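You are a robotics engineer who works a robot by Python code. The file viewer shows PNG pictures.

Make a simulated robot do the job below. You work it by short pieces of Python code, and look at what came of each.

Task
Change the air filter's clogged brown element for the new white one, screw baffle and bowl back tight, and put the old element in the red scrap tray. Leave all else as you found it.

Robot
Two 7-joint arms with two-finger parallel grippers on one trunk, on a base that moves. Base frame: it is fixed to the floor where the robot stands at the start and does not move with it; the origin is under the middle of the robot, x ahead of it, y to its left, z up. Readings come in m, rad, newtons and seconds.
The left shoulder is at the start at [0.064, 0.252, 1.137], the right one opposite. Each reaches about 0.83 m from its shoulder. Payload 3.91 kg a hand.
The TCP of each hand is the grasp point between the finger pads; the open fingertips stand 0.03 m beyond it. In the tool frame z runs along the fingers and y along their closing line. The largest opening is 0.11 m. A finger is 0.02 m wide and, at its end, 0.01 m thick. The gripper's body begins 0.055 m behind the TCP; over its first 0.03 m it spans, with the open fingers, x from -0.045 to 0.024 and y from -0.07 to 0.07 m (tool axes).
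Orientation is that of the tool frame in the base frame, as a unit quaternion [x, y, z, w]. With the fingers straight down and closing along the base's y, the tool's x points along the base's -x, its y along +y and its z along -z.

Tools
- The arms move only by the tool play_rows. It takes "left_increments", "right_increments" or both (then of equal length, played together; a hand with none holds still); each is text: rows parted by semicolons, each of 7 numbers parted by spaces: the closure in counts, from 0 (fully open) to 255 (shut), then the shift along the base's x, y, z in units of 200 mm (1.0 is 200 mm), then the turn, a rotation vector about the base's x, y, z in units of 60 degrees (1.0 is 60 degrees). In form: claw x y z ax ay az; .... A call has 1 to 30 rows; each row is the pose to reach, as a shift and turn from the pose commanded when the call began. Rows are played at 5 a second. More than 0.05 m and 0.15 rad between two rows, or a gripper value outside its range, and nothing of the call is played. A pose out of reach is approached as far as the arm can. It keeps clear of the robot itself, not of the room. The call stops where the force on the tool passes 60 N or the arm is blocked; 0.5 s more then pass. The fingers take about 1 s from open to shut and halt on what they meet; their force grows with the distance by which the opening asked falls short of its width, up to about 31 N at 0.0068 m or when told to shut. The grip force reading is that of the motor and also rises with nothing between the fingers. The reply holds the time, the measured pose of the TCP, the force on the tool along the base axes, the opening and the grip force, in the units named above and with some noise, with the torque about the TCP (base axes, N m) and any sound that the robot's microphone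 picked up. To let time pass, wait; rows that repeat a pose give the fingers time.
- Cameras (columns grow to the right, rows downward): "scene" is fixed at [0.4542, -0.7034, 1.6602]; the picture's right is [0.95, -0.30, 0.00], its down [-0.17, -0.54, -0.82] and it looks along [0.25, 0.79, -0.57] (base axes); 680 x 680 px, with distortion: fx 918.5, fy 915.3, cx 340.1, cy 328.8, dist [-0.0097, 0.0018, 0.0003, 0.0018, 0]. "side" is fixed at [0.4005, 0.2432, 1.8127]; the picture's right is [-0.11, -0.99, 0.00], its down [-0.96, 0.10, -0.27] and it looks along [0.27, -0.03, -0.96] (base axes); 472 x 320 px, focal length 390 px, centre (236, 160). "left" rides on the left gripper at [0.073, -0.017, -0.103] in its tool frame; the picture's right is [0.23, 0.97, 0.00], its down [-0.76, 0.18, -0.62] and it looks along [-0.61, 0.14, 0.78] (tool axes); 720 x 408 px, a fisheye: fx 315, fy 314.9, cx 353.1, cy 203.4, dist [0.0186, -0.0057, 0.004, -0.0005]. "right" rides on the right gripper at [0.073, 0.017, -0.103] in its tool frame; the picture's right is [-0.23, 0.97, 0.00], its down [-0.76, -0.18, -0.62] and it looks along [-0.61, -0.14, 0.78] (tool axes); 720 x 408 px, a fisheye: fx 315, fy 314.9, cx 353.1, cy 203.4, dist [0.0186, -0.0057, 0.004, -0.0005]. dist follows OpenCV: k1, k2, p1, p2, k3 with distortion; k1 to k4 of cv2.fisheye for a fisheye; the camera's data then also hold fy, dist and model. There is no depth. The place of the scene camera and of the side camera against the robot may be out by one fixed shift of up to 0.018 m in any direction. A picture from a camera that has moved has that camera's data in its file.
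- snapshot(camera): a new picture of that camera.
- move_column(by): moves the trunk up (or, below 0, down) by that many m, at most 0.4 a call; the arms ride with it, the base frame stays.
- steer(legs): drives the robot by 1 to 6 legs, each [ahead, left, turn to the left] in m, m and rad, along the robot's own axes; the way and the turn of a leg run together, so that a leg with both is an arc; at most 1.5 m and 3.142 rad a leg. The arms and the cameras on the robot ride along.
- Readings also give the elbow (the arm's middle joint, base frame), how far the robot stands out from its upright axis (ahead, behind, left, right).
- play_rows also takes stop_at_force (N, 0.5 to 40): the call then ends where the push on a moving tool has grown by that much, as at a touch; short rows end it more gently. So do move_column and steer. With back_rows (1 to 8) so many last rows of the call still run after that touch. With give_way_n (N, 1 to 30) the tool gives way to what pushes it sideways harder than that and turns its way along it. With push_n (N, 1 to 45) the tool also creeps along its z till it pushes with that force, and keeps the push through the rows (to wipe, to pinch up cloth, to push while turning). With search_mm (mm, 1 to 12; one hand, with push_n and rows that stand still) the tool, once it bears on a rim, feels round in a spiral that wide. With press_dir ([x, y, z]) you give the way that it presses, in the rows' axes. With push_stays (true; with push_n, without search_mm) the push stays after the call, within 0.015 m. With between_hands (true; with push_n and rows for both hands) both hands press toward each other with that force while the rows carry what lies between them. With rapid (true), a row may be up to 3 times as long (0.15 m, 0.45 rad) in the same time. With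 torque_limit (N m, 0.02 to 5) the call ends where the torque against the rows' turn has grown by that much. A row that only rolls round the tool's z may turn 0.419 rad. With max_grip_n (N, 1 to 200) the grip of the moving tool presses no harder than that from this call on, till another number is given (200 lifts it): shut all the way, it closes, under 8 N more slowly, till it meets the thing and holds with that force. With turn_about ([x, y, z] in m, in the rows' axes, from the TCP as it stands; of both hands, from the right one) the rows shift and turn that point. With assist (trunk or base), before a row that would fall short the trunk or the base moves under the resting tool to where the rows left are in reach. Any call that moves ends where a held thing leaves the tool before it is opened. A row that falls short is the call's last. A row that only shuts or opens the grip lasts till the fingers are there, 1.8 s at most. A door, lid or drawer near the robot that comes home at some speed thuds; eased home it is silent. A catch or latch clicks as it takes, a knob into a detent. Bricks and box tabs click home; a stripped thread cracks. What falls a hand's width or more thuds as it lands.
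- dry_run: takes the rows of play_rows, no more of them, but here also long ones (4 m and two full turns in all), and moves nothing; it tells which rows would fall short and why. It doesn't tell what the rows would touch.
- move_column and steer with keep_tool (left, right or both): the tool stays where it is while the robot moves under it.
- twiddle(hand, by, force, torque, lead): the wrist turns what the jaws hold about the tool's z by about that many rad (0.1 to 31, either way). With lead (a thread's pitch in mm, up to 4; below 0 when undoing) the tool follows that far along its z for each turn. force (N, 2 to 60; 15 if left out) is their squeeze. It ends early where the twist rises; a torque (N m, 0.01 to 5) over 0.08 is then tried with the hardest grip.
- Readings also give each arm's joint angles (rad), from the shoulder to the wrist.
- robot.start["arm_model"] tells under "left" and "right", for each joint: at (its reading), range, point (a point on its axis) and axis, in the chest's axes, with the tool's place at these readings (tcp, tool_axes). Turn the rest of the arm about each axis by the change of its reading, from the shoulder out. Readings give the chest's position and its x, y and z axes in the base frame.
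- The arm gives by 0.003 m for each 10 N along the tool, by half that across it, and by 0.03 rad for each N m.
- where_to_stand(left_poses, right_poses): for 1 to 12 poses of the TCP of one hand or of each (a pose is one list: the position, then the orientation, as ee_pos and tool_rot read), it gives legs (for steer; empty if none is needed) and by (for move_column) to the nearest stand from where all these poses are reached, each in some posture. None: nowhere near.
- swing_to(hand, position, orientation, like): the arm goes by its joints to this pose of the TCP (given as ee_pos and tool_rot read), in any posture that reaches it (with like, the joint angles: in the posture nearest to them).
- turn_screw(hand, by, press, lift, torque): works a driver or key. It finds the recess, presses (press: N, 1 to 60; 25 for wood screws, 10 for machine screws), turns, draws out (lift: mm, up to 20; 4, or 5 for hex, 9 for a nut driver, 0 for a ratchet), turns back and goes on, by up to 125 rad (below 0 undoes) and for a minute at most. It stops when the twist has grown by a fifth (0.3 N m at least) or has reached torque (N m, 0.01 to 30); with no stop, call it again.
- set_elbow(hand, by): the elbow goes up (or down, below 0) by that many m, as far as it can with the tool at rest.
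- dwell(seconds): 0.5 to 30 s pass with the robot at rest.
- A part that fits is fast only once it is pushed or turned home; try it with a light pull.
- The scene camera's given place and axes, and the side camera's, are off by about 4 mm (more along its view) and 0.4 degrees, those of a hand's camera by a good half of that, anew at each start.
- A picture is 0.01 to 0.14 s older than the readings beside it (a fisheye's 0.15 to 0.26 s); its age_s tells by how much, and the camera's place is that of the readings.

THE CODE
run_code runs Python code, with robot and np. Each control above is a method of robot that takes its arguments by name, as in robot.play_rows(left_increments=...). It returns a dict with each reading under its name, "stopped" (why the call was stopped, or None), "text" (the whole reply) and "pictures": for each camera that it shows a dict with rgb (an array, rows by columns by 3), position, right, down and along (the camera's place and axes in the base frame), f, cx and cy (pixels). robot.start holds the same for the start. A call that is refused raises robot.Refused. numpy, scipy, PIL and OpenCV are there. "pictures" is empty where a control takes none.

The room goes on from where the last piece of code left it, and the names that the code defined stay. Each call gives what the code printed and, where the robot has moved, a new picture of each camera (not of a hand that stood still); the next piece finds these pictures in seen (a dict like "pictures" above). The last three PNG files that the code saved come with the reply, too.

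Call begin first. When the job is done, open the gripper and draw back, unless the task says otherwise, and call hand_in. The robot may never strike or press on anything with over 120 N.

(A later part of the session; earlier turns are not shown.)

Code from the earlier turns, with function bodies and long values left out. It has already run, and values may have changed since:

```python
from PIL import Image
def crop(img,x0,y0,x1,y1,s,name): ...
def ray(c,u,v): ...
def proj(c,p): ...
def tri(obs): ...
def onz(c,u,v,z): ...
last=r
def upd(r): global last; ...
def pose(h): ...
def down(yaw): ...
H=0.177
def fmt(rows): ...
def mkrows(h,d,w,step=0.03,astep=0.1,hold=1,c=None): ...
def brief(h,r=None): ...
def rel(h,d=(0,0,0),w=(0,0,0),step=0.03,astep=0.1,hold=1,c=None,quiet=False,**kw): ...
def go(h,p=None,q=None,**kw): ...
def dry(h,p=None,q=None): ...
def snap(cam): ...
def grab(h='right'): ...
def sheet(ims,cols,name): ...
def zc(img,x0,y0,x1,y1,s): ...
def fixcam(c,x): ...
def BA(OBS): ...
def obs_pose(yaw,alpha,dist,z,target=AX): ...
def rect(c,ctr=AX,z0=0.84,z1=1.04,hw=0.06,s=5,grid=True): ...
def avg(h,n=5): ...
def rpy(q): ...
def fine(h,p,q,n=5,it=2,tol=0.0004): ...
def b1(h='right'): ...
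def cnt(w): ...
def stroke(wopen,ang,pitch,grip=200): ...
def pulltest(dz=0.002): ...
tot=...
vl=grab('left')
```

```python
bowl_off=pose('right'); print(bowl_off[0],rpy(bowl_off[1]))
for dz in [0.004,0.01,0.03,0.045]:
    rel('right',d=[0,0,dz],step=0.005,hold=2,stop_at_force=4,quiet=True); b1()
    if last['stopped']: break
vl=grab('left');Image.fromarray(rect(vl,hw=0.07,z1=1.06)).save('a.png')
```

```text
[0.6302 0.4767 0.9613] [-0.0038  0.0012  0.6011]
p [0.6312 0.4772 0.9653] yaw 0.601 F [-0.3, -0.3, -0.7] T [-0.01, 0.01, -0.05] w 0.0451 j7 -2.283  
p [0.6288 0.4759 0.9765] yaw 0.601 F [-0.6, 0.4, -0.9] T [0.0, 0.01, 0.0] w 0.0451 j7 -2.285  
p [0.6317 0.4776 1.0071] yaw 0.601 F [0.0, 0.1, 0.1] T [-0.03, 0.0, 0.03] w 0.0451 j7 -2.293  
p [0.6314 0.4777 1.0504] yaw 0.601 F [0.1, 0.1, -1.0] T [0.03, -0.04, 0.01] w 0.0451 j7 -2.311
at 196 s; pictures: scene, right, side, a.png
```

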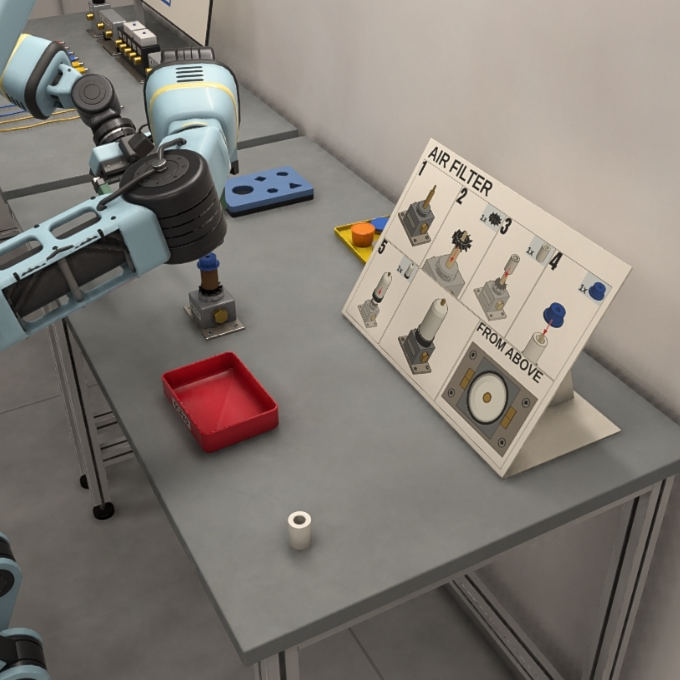

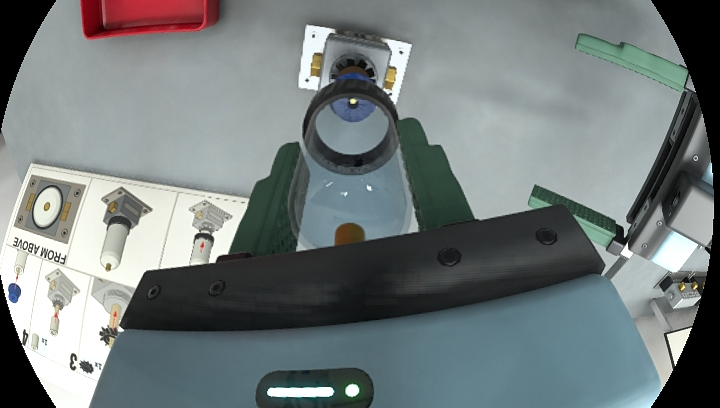

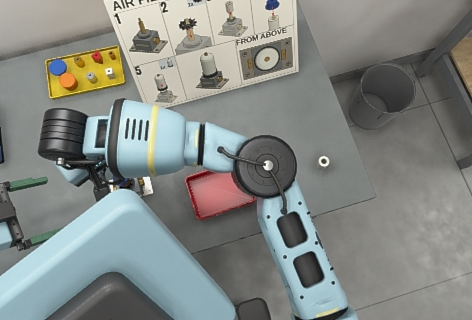

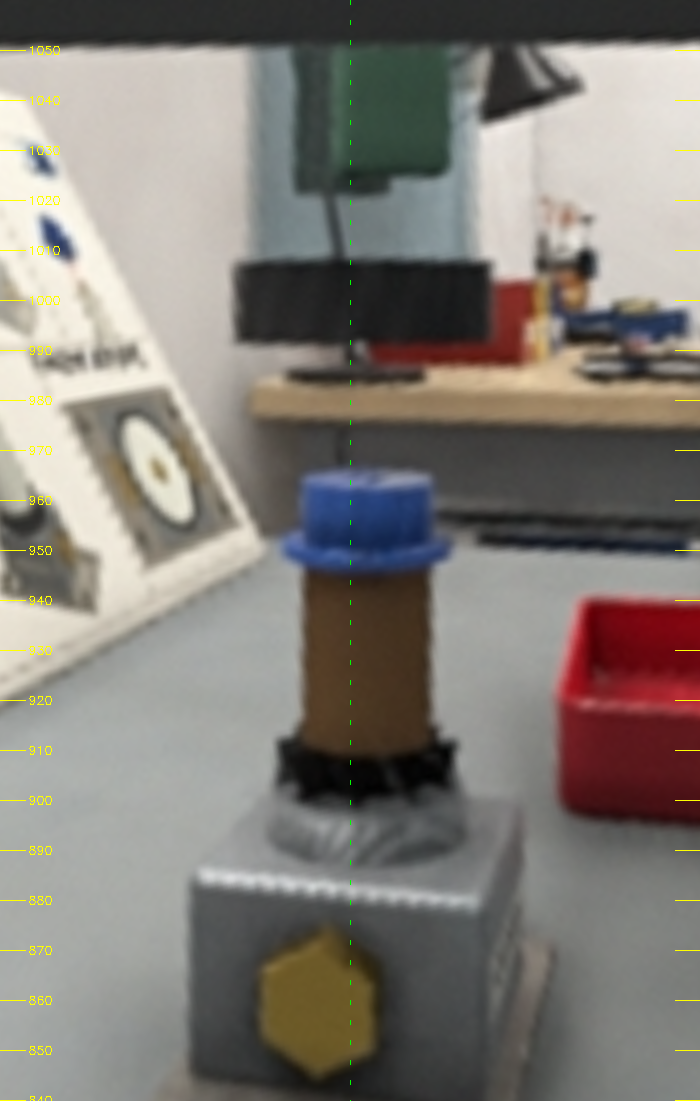

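```python
BOWL=np.array([0.535,0.415,0])
dry('right',BOWL+[0,0,0.9],down(H))
go('right',BOWL+[0,0,1.05],down(H),step=0.02,hold=1,quiet=True);b1()
go('right',BOWL+[0,0,0.93],down(H),step=0.02,hold=2,quiet=True);b1()
print(last['right_elbow'],last['right_joint angles'])
vl=grab('left');Image.fromarray(rect(vl,ctr=BOWL,hw=0.07,z0=0.82,z1=1.0)).save('a.png')
```

```text
every row is in reach
p [0.5334 0.4151 1.0504] yaw 0.176 F [-0.6, -0.2, -0.4] T [0.01, 0.04, -0.01] w 0.0451 j7 -1.55  
p [0.5373 0.4141 0.9309] yaw 0.176 F [1.4, 0.3, -0.1] T [0.03, 0.03, 0.03] w 0.0451 j7 -1.52  
[0.5758, 0.1087, 1.153] [2.101, 0.227, -1.689, 1.855, -1.543, 1.452, -1.52]
at 200 s; pictures: scene, right, side, a.png
```

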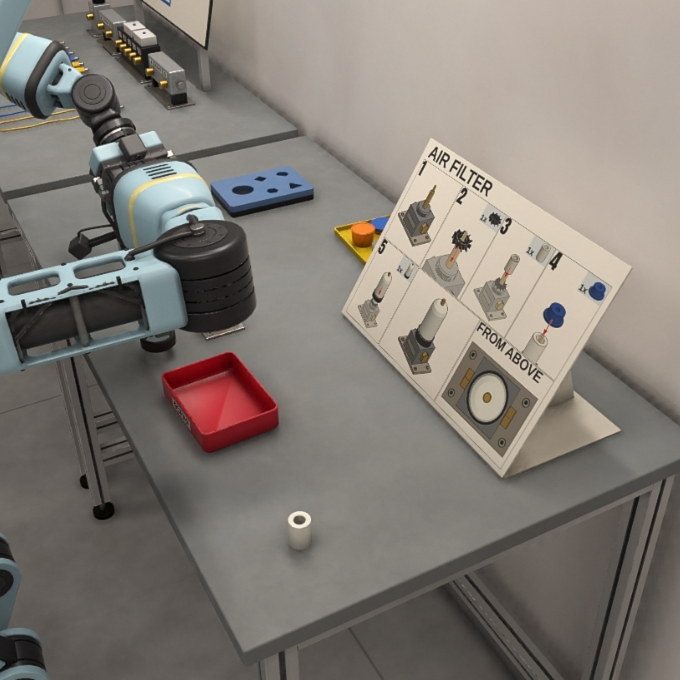

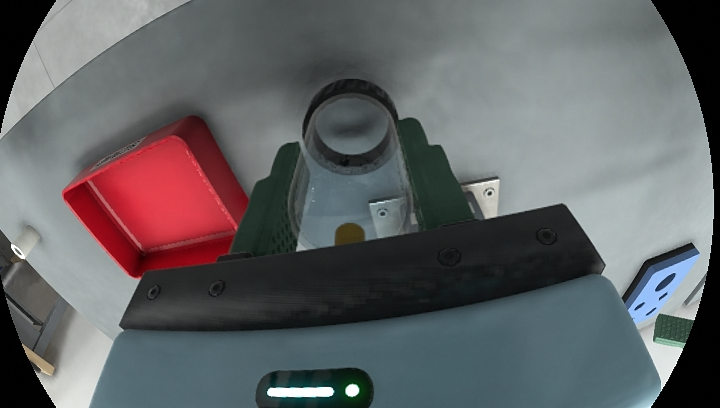

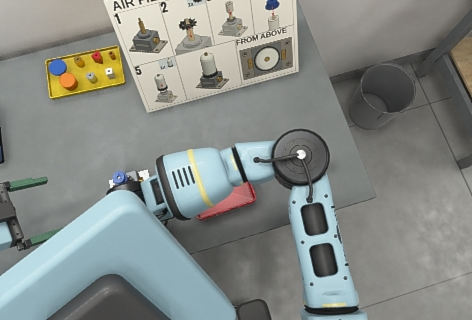

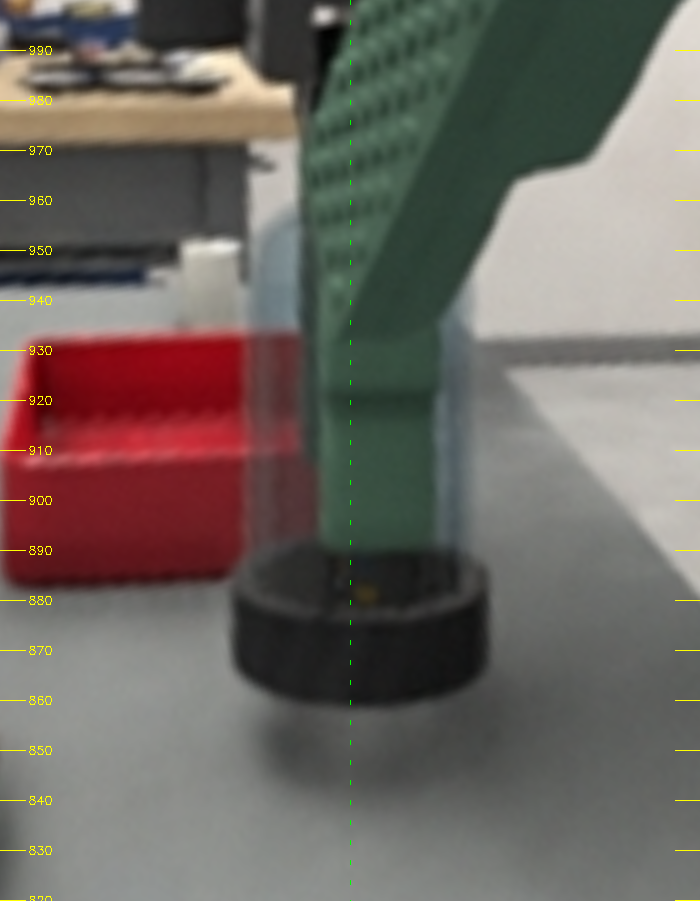

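```python
r=rel('right',d=[0,0,-0.03],step=0.0015,hold=1,stop_at_force=3)
upd(robot.dwell(seconds=0.5)); b1()
if r['stopped']:
    bowl_put=pose('right')
    rel('right',c=cnt(0.07),hold=4)
    bowl_put_open=pose('right')
    rel('right',d=[0,0,0.12],step=0.015,hold=2)
```

```text
right t 203.5 p [0.5353 0.4148 0.9108] rpy [-0.0002 -0.002   0.1762] F [-0.1, -0.1, 0.0] T [-0.02, -0.03, 0.01] w 0.0451 g 30.5 j7 -1.515 stop stopped in row 15 (right hand): the force on the tool changed by as much as was asked; the commanded pose now lies on the row's line, as far along as the tool got
    ["right joints allow a turn about the tool's z of: [4.538, -1.396]", "stopped in row 15 (right hand): the force on the tool changed by as much as was asked; the commanded pose now lies on the row's line, as far along as the tool got"]
p [0.5353 0.4148 0.9108] yaw 0.176 F [0.5, 0.7, 0.1] T [-0.03, 0.01, 0.0] w 0.0451 j7 -1.515  
right t 205.4 p [0.5353 0.4148 0.9108] rpy [-0.0022 -0.0018  0.1763] F [1.2, 0.4, 0.0] T [0.0, -0.01, -0.02] w 0.0703 g 0.2 j7 -1.515 stop None
    ["right joints allow a turn about the tool's z of: [4.538, -1.396]"]
right t 207.5 p [0.537  0.415  1.0311] rpy [-0.0002 -0.002   0.1762] F [0.4, 0.1, 0.5] T [0.01, -0.06, -0.02] w 0.0703 g 0.0 j7 -1.543 stop None
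    ["right joints allow a turn about the tool's z of: [4.887, -1.396]"]
at 208 s; pictures: scene, right, side
```

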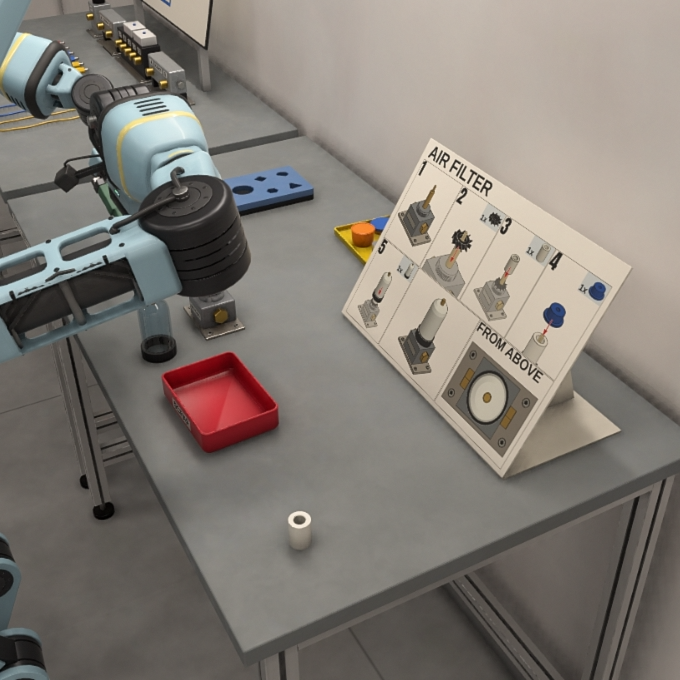

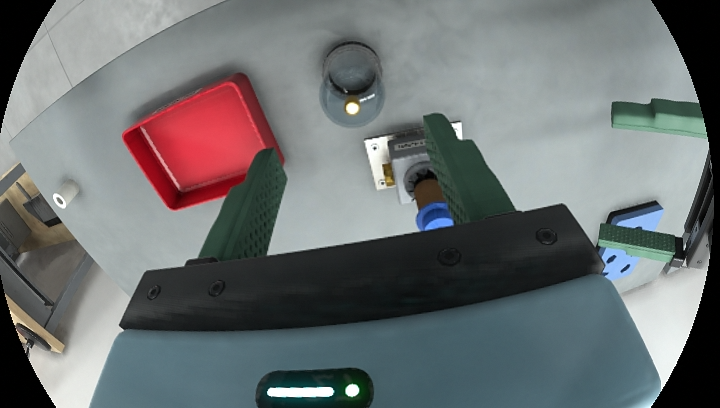

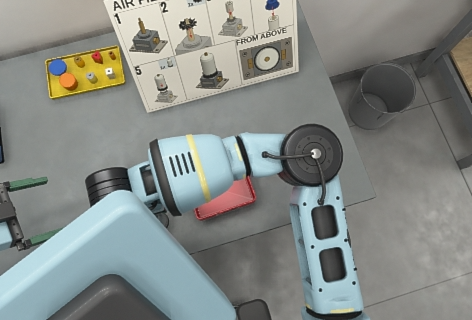

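```python
AX=np.array([0.6303,0.4780,0])
go('right',AX+[0,0,1.04],down(-1.2),astep=0.12,hold=2,c=cnt(0.045),quiet=True);b1()
go('right',AX+[0,0,0.986],down(-1.2),step=0.006,hold=3,stop_at_force=4,quiet=True);b1()
vl=grab('left');vr=grab('right');b1()
Image.fromarray(rect(vl,hw=0.06,z0=0.88,z1=1.02,s=7)).save('a.png')
```

```text
p [0.6294 0.4782 1.0398] yaw -1.203 F [0.4, -0.2, 1.1] T [0.01, -0.01, -0.02] w 0.0453 j7 -0.513  
p [0.6301 0.4794 0.9872] yaw -1.203 F [0.2, 0.5, 0.4] T [0.03, -0.01, 0.01] w 0.0453 j7 -0.494  
p [0.6301 0.4794 0.9873] yaw -1.203 F [0.2, 0.5, -0.9] T [-0.02, 0.03, -0.02] w 0.0453 j7 -0.494
at 214 s; pictures: scene, right, side, a.png
```

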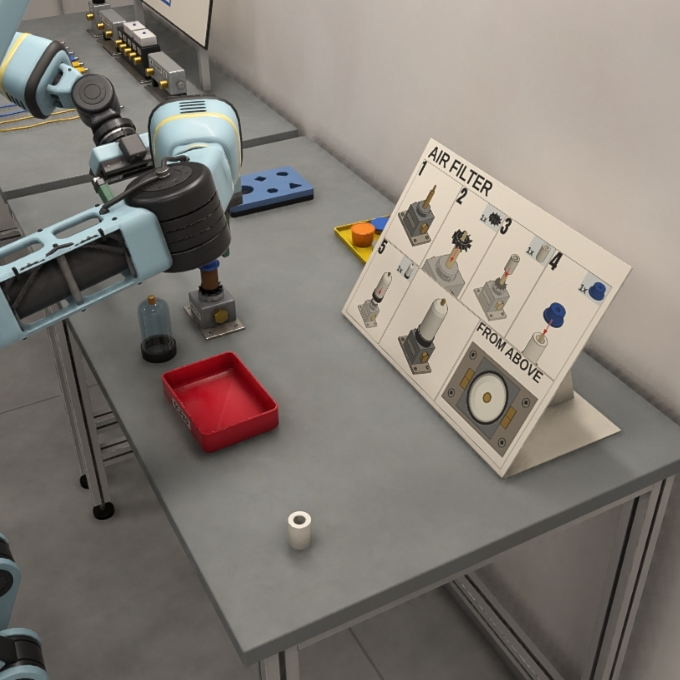

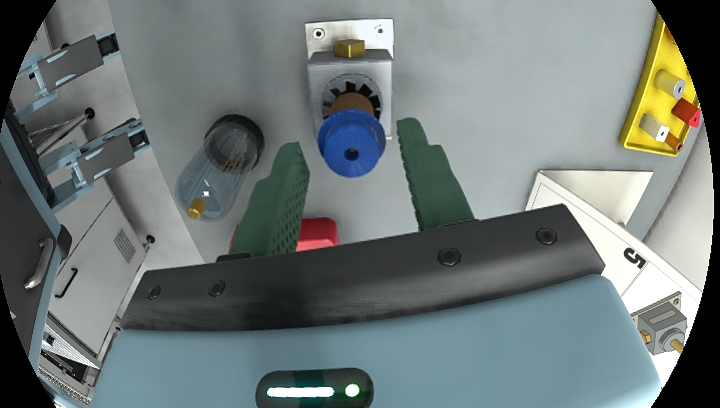

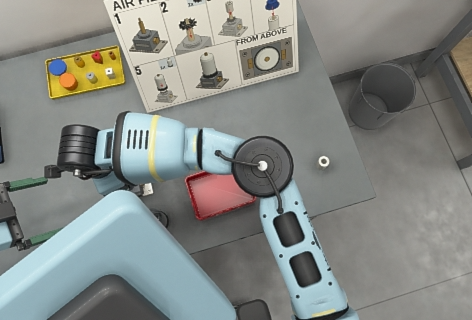

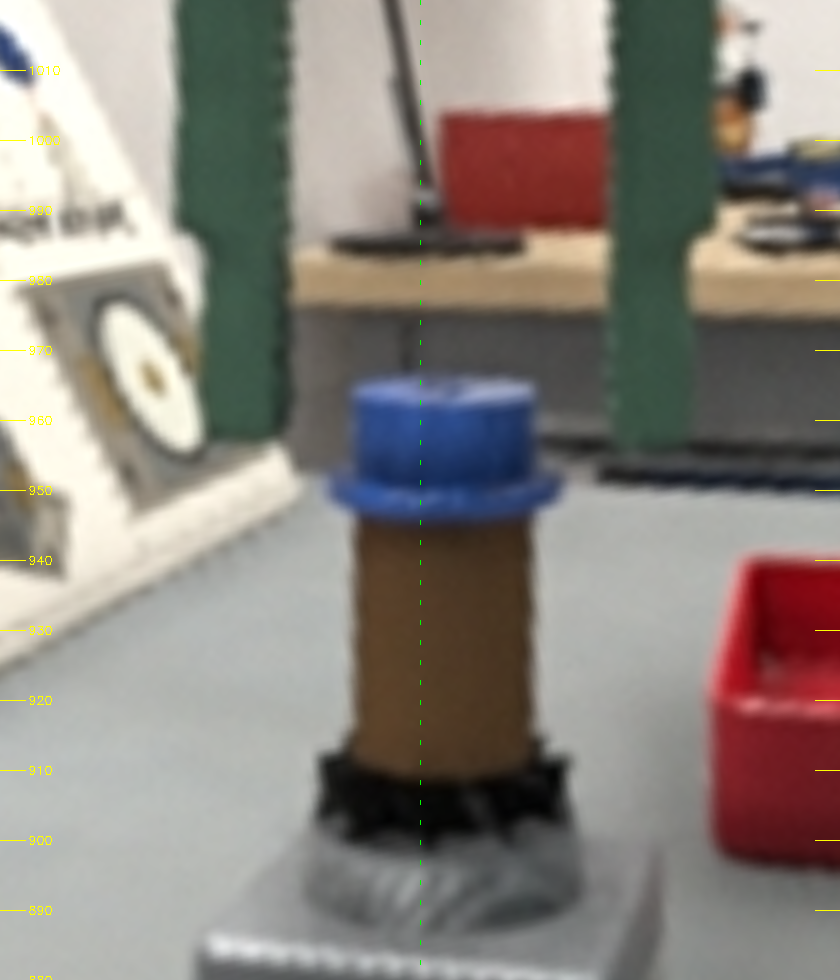

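```python
ref_baffle=vl
rel('right',d=[0.0005,-0.0004,-0.0042],w=[0,0,-1.2],astep=0.12,hold=3,quiet=True);b1()
rel('right',c=255,hold=5,max_grip_n=12,quiet=True);b1()
rel('right',c=255,hold=4,max_grip_n=200,quiet=True);b1()
baf0=pose('right')
for i in range(10):
    rel('right',w=[0,0,0.02 if i<5 else 0.07],hold=2,quiet=True); b1()
    if abs(last['right_ft_torque'][2])>1.0: break
vl=grab('left')
Image.fromarray(rect(vl,hw=0.06,z0=0.88,z1=1.02,s=7)).save('a.png')
```

```text
p [0.6312 0.4771 0.9824] yaw -2.399 F [0.2, -0.5, -0.6] T [-0.01, 0.03, -0.02] w 0.0453 j7 0.681  
p [0.6298 0.4771 0.9831] yaw -2.399 F [-0.4, 3.2, 0.3] T [0.05, 0.03, 0.01] w 0.0247 j7 0.686  
p [0.6298 0.4771 0.9831] yaw -2.399 F [-1.1, 3.8, -0.7] T [-0.02, 0.01, -0.05] w 0.0248 j7 0.686  
p [0.6298 0.4772 0.9831] yaw -2.382 F [-1.2, 2.0, 2.1] T [0.17, -0.01, -0.05] w 0.0248 j7 0.668  
p [0.6298 0.4771 0.9831] yaw -2.364 F [-1.4, 2.9, 1.1] T [-0.03, -0.01, -0.17] w 0.0248 j7 0.651  
p [0.6298 0.4771 0.9831] yaw -2.340 F [-0.7, 3.5, 2.0] T [-0.04, 0.0, -0.1] w 0.0248 j7 0.628  
p [0.6298 0.4771 0.9831] yaw -2.323 F [-0.3, 3.5, 1.6] T [-0.06, -0.11, -0.06] w 0.0248 j7 0.613  
p [0.6297 0.4771 0.9831] yaw -2.301 F [-0.7, 3.7, 1.2] T [-0.08, -0.11, -0.12] w 0.0248 j7 0.593  
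p [0.6297 0.4771 0.9832] yaw -2.230 F [-0.4, 3.2, 0.1] T [0.0, -0.01, -0.09] w 0.0248 j7 0.525  
p [0.6296 0.4771 0.9832] yaw -2.161 F [-1.0, 3.4, 1.8] T [0.01, -0.05, -0.07] w 0.0248 j7 0.457  
p [0.6297 0.4772 0.9832] yaw -2.090 F [-2.4, 1.1, 2.7] T [0.0, 0.01, -0.08] w 0.0248 j7 0.386  
p [0.6296 0.4772 0.9832] yaw -2.020 F [0.3, 3.1, 1.7] T [-0.01, 0.02, -0.11] w 0.0248 j7 0.318  
p [0.6296 0.4771 0.9832] yaw -1.949 F [-0.3, 3.2, 2.7] T [-0.03, -0.11, -0.04] w 0.0248 j7 0.246
at 228 s; pictures: scene, right, side, a.png
```

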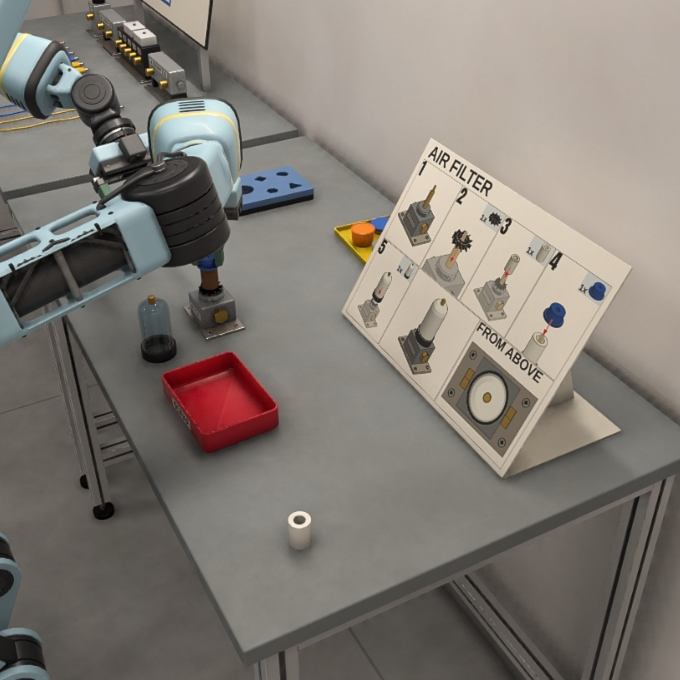

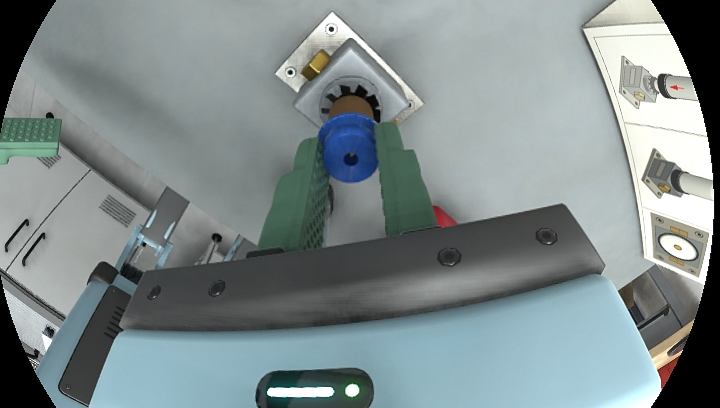

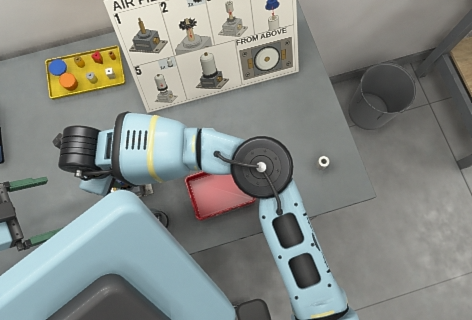

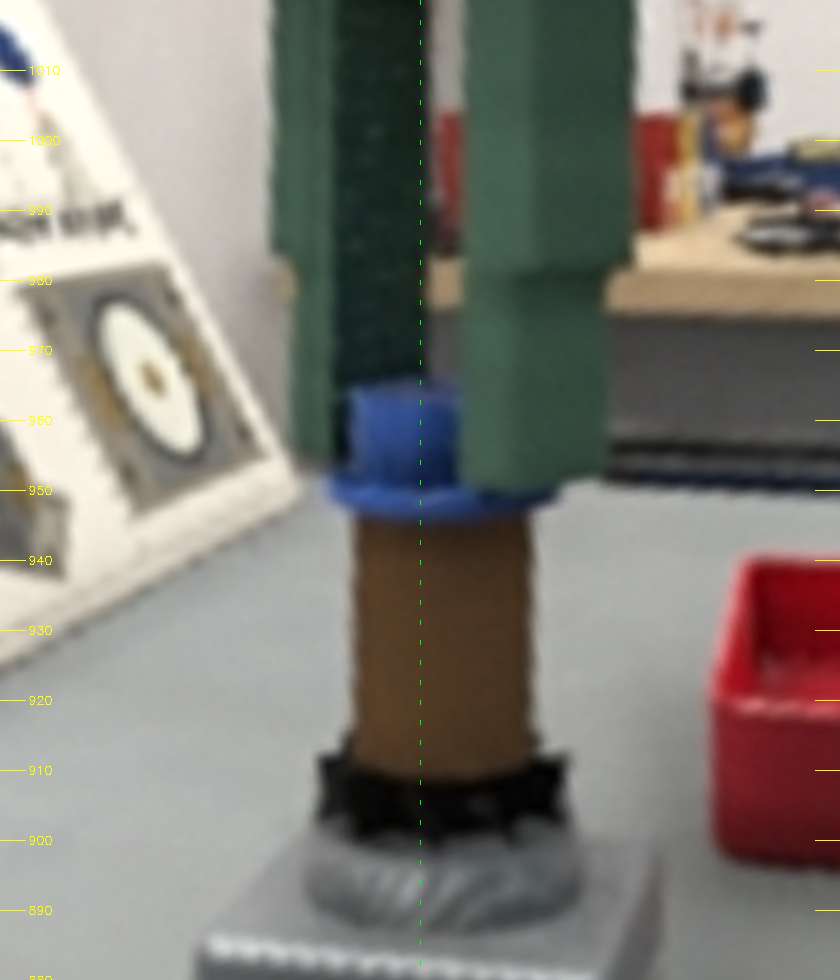

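```python
rel('right',d=[-0.0002,0.0005,0.0003],quiet=True,hold=3);b1()
for i in range(6):
    w=0.425
    rel('right',d=[0,0,0.001*w/6.283],w=[0,0,w],astep=0.1,hold=4,quiet=True); b1()
    if np.linalg.norm(last['right_contact_force'])>12 or last['right_joint angles'][6]<-2.5: break
totb=3.0
print(pulltest(0.0015))
```

```text
p [0.6296 0.4771 0.9832] yaw -1.948 F [0.0, 0.1, 3.0] T [0.01, -0.07, -0.03] w 0.0248 j7 0.246  
p [0.6296 0.4772 0.9832] yaw -1.521 F [-2.8, 1.2, 0.7] T [0.04, 0.03, -0.02] w 0.0248 j7 -0.176  
p [0.6296 0.4771 0.9833] yaw -1.094 F [-2.5, 0.8, 0.1] T [-0.03, 0.01, -0.03] w 0.0248 j7 -0.606  
p [0.6297 0.477  0.9833] yaw -0.673 F [-4.1, 0.3, -0.8] T [0.08, 0.02, -0.01] w 0.0248 j7 -1.021  
p [0.6297 0.477  0.9834] yaw -0.249 F [0.0, 0.5, 0.9] T [0.03, -0.02, 0.01] w 0.0248 j7 -1.44  
p [0.6297 0.477  0.9834] yaw 0.178 F [-0.3, -0.6, 1.1] T [0.0, -0.01, 0.02] w 0.0243 j7 -1.866  
p [0.6298 0.477  0.9835] yaw 0.605 F [-2.9, 0.9, 0.9] T [-0.01, -0.02, 0.0] w 0.0243 j7 -2.293  
pull p [0.6298 0.477  0.9835] yaw 0.606 F [-2.9, 1.1, -1.0] T [-0.02, -0.01, 0.02] w 0.0243 j7 -2.293  
True
at 242 s; pictures: scene, right, side
```

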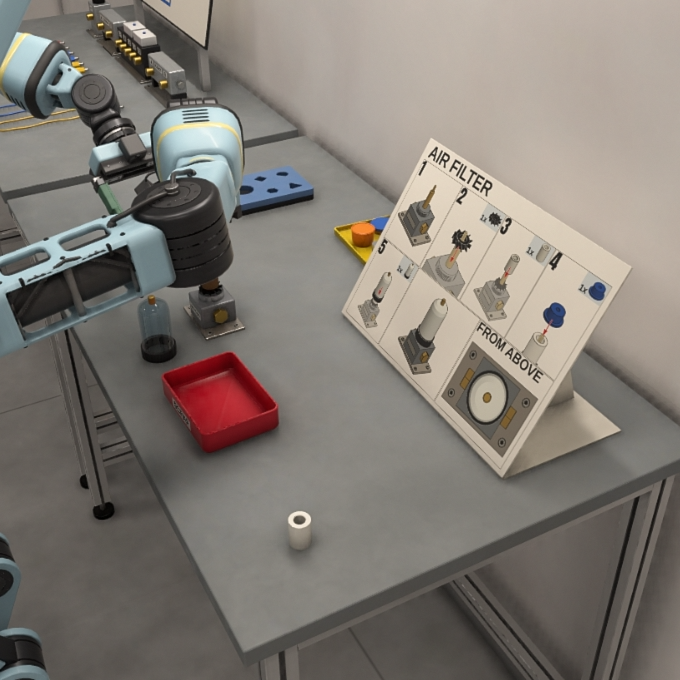

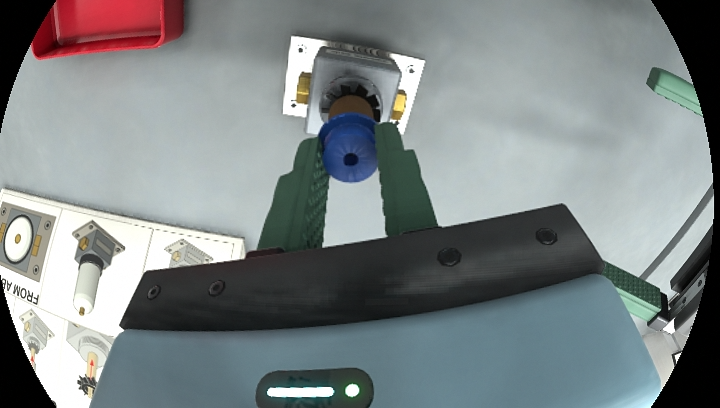

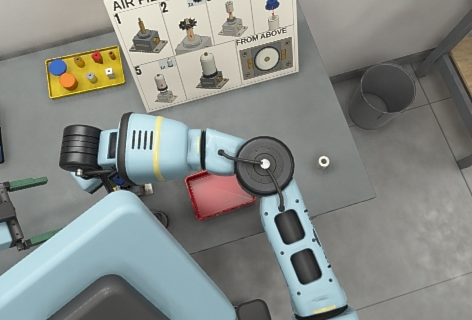

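```python
rel('right',d=[0,0,-0.0012],quiet=True,hold=2);b1()
for s in range(3):
    if not stroke(0.035,3.0,0.001): break
    totb+=3.0
    if pulltest(0.003): print('free?'); break
print(totb)
vl=grab('left')
Image.fromarray(rect(vl,hw=0.06,z0=0.88,z1=1.02,s=7)).save('a.png')
```

```text
p [0.6298 0.477  0.9835] yaw 0.603 F [-0.7, 1.1, 0.0] T [0.0, 0.04, 0.0] w 0.0243 j7 -2.292  
p [0.6308 0.4779 0.9836] yaw -2.396 F [-1.5, 0.9, -1.2] T [-0.04, 0.02, 0.01] w 0.0245 j7 0.684  
p [0.631  0.4779 0.9839] yaw -0.893 F [-2.4, 1.6, -0.1] T [-0.02, -0.02, 0.04] w 0.0245 j7 -0.801  
p [0.631  0.4781 0.9841] yaw 0.606 F [-0.4, 0.1, -0.3] T [0.02, 0.03, 0.03] w 0.0245 j7 -2.29  
pull p [0.631  0.4781 0.9841] yaw 0.606 F [1.0, 3.6, -5.1] T [0.04, -0.02, -0.01] w 0.0245 j7 -2.286  
p [0.6286 0.4777 0.9828] yaw -2.394 F [-1.2, 2.1, -0.4] T [0.06, 0.01, -0.01] w 0.0246 j7 0.679  
p [0.6293 0.4785 0.9822] yaw -0.898 F [-2.7, 1.7, 0.4] T [0.02, -0.08, 0.0] w 0.0246 j7 -0.799  
p [0.6293 0.4783 0.9824] yaw 0.605 F [-1.9, 1.4, 0.1] T [-0.04, 0.02, -0.01] w 0.0246 j7 -2.293  
pull p [0.6293 0.4783 0.9824] yaw 0.601 F [-2.1, -0.3, -8.8] T [0.0, -0.01, 0.07] w 0.0246 j7 -2.288  
p [0.6302 0.4783 0.9838] yaw -2.401 F [-1.3, 1.7, 0.6] T [0.02, 0.11, -0.05] w 0.024 j7 0.686  
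p [0.6298 0.4784 0.984 ] yaw -0.892 F [-2.3, 0.5, -0.8] T [0.09, -0.18, 0.05] w 0.024 j7 -0.799  
p [0.6299 0.4779 0.9843] yaw 0.607 F [-2.8, 1.9, -0.3] T [0.05, -0.03, 0.09] w 0.024 j7 -2.299  
pull p [0.63   0.4779 0.9843] yaw 0.611 F [-2.4, 1.5, -7.1] T [0.21, 0.07, -0.02] w 0.024 j7 -2.3  
12.0
at 291 s; pictures: scene, side, a.png
```

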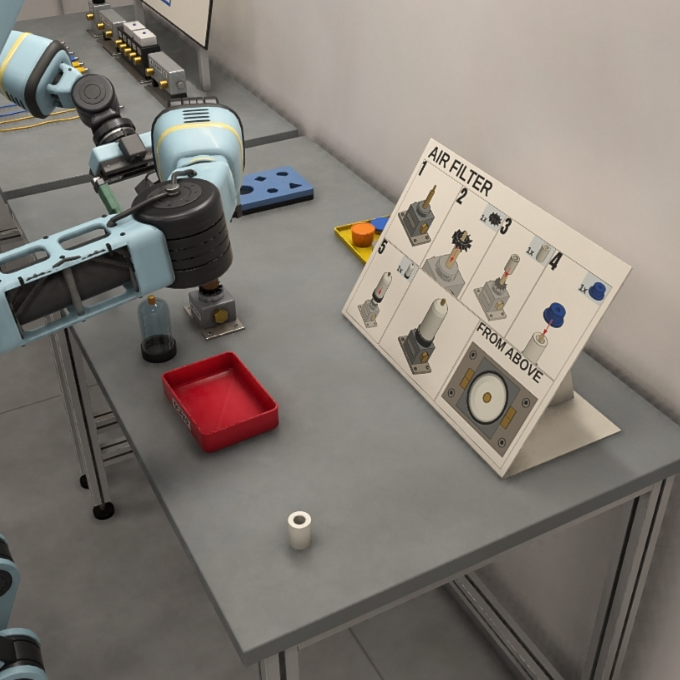

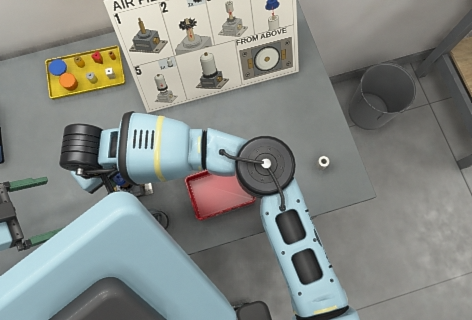

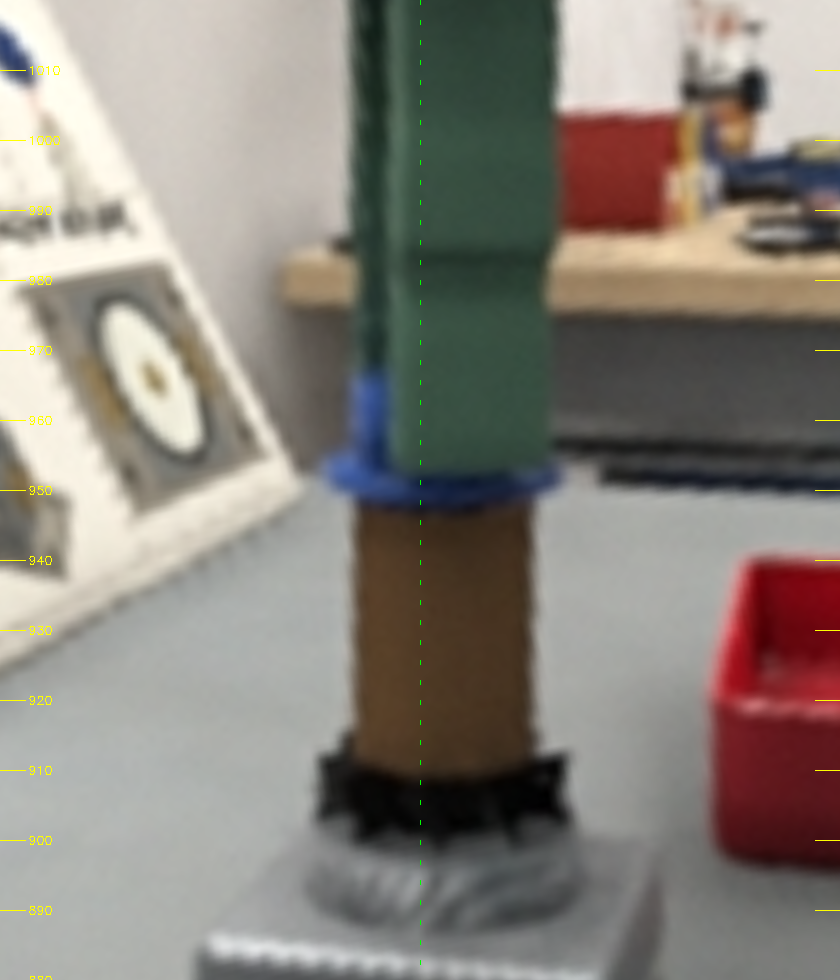

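```python
for s in range(5):
    if not stroke(0.035,3.0,0.001): break
    totb+=3.0
    if pulltest(0.0027): print('free?'); break
print(totb)
vl=grab('left')
Image.fromarray(rect(vl,hw=0.06,z0=0.88,z1=1.02,s=7)).save('a.png')
```

```text
p [0.6298 0.478  0.9836] yaw -2.401 F [-1.8, 1.7, 0.5] T [0.04, 0.03, -0.03] w 0.0245 j7 0.689  
p [0.629  0.4791 0.9843] yaw -0.898 F [-1.4, 4.4, 0.2] T [-0.1, 0.1, -0.02] w 0.0243 j7 -0.796  
p [0.6301 0.4776 0.9845] yaw 0.599 F [-2.8, 2.1, 0.6] T [0.02, -0.04, -0.04] w 0.0243 j7 -2.288  
pull p [0.6301 0.4776 0.9845] yaw 0.599 F [-2.8, 2.1, -6.4] T [0.09, 0.02, -0.02] w 0.0243 j7 -2.288  
p [0.6306 0.4794 0.9851] yaw -2.401 F [-0.5, 1.0, 0.8] T [0.04, 0.01, 0.0] w 0.0247 j7 0.695  
p [0.6306 0.4794 0.9853] yaw -0.896 F [0.1, 0.9, 1.0] T [0.0, 0.01, 0.03] w 0.0247 j7 -0.796  
p [0.6306 0.4794 0.9856] yaw 0.601 F [-0.5, -0.8, 2.0] T [-0.03, 0.01, 0.0] w 0.0247 j7 -2.286  
pull p [0.6306 0.4794 0.9856] yaw 0.601 F [-0.8, 0.4, -6.0] T [0.02, 0.0, 0.01] w 0.0247 j7 -2.285  
p [0.6296 0.4786 0.9856] yaw -2.399 F [0.1, 1.1, -0.1] T [0.05, 0.03, -0.01] w 0.0247 j7 0.693  
p [0.6292 0.4785 0.9859] yaw -0.892 F [-4.1, 0.2, 0.2] T [0.02, -0.06, -0.01] w 0.0247 j7 -0.799  
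p [0.6293 0.4781 0.9861] yaw 0.607 F [-3.2, 0.2, 0.3] T [-0.03, 0.01, -0.03] w 0.0247 j7 -2.299  
pull p [0.6293 0.4781 0.9861] yaw 0.607 F [-2.2, 1.8, -6.3] T [0.0, 0.01, 0.02] w 0.0247 j7 -2.299  
p [0.6293 0.4784 0.9852] yaw -2.401 F [-0.3, 1.3, 0.0] T [-0.01, 0.03, 0.06] w 0.0238 j7 0.695  
p [0.6294 0.4785 0.9855] yaw -0.895 F [-0.5, -0.4, -1.0] T [0.01, -0.03, 0.02] w 0.0238 j7 -0.794  
p [0.6302 0.4779 0.9855] yaw 0.599 F [0.4, -0.3, 0.0] T [0.03, 0.01, 0.03] w 0.0238 j7 -2.283  
pull p [0.6302 0.4778 0.9855] yaw 0.597 F [-1.2, -1.1, -5.6] T [0.12, 0.01, 0.01] w 0.0238 j7 -2.281  
p [0.6299 0.4778 0.9853] yaw -2.401 F [-0.8, 0.8, 0.2] T [0.03, -0.02, -0.03] w 0.0243 j7 0.693  
p [0.6306 0.4775 0.9857] yaw -0.896 F [0.1, 0.4, -0.1] T [-0.03, 0.0, -0.01] w 0.0243 j7 -0.794  
p [0.6303 0.4777 0.9856] yaw 0.597 F [0.4, 0.9, -0.1] T [0.0, 0.04, 0.0] w 0.0243 j7 -2.279  
pull p [0.6311 0.4773 0.9889] yaw 0.595 F [0.0, -0.5, 1.2] T [-0.02, -0.03, -0.02] w 0.0243 j7 -2.279  
free?
27.0
at 371 s; pictures: scene, right, side, a.png
```

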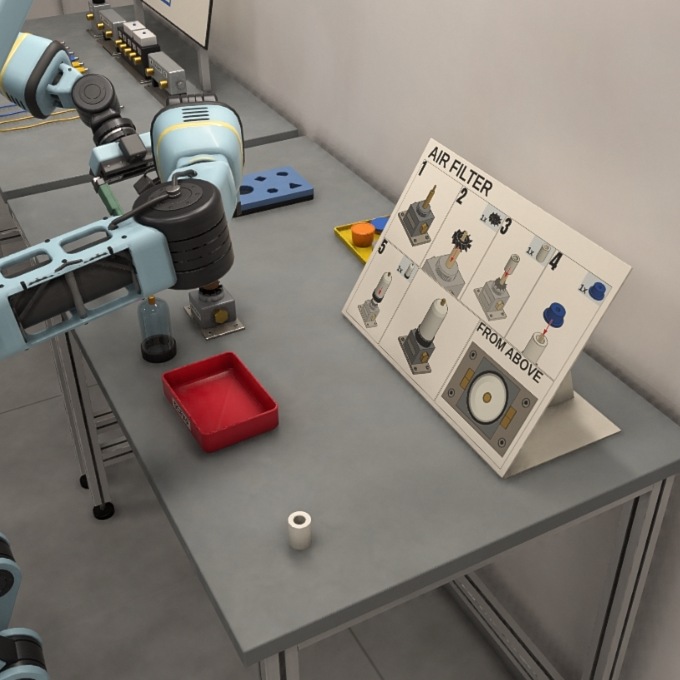

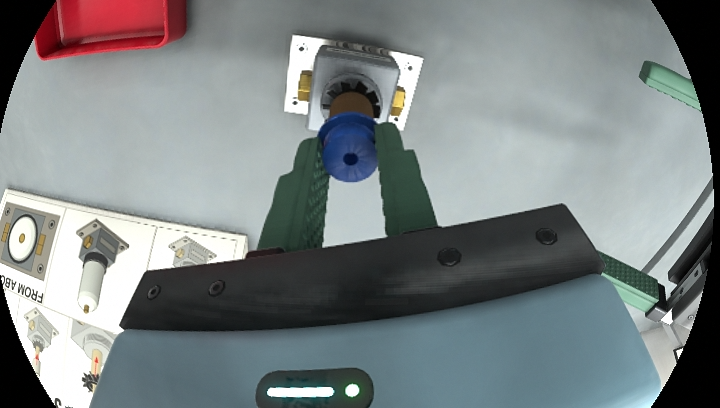

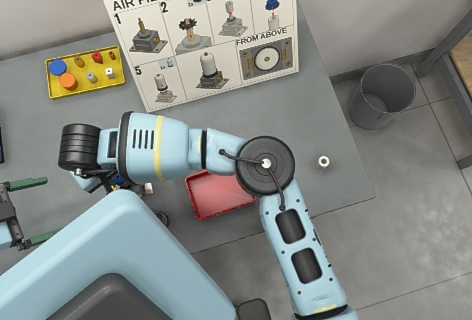

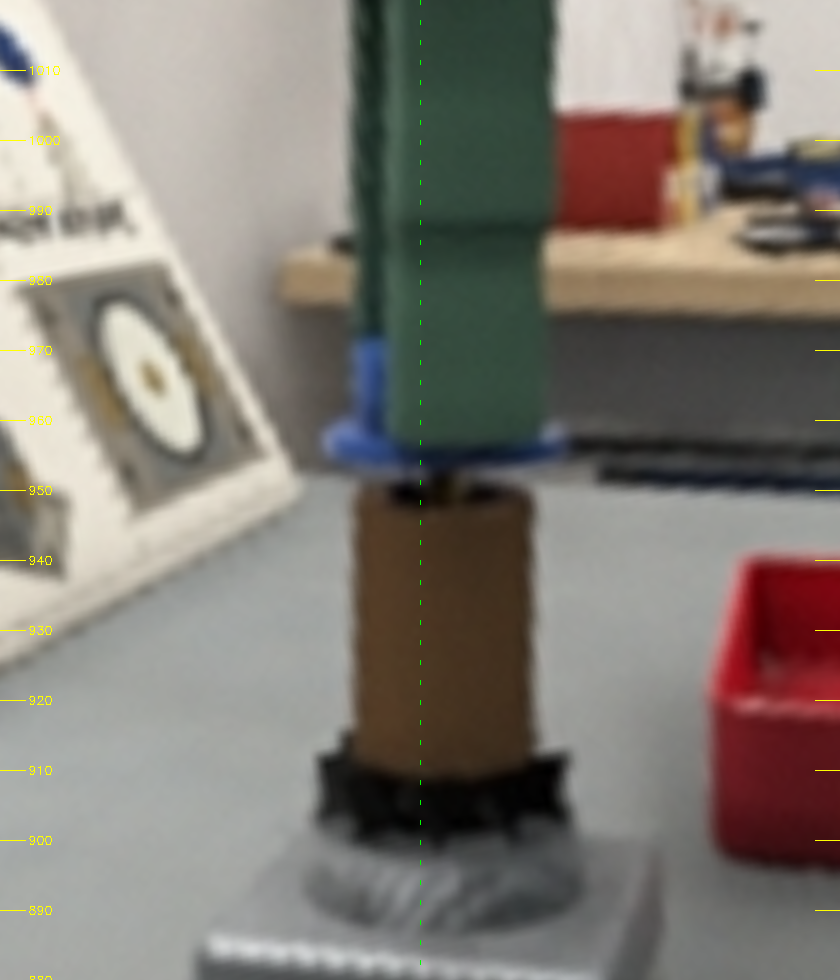

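```python
baf_off=pose('right')
for dz in [0.005,0.03]:
    rel('right',d=[0,0,dz],step=0.003,hold=2,stop_at_force=4,quiet=True); b1()
    if last['stopped']: break
va=grab('left')
rel('right',w=[0,0,-1.8],astep=0.12,hold=2,quiet=True);b1()
vl=grab('left');vr=grab('right')
baf_hold_l,baf_hold_r=vl,vr
sheet([rect(v,hw=0.045,z0=0.89,z1=1.02,s=7) for v in (va,vl)],2,'a.png')
crop(vr['rgb'],290,50,410,200,7,'b.png')
```

```text
p [0.6307 0.4779 0.9936] yaw 0.603 F [-0.1, -0.3, 1.0] T [0.0, -0.01, -0.02] w 0.0243 j7 -2.29  
p [0.6318 0.478  1.0238] yaw 0.603 F [0.0, 0.8, 0.1] T [-0.02, -0.03, 0.0] w 0.0243 j7 -2.3  
p [0.631  0.4773 1.0231] yaw -1.198 F [-0.2, 0.0, 0.5] T [0.0, 0.04, -0.02] w 0.0243 j7 -0.515
at 380 s; pictures: scene, right, side, a.png, b.png
```

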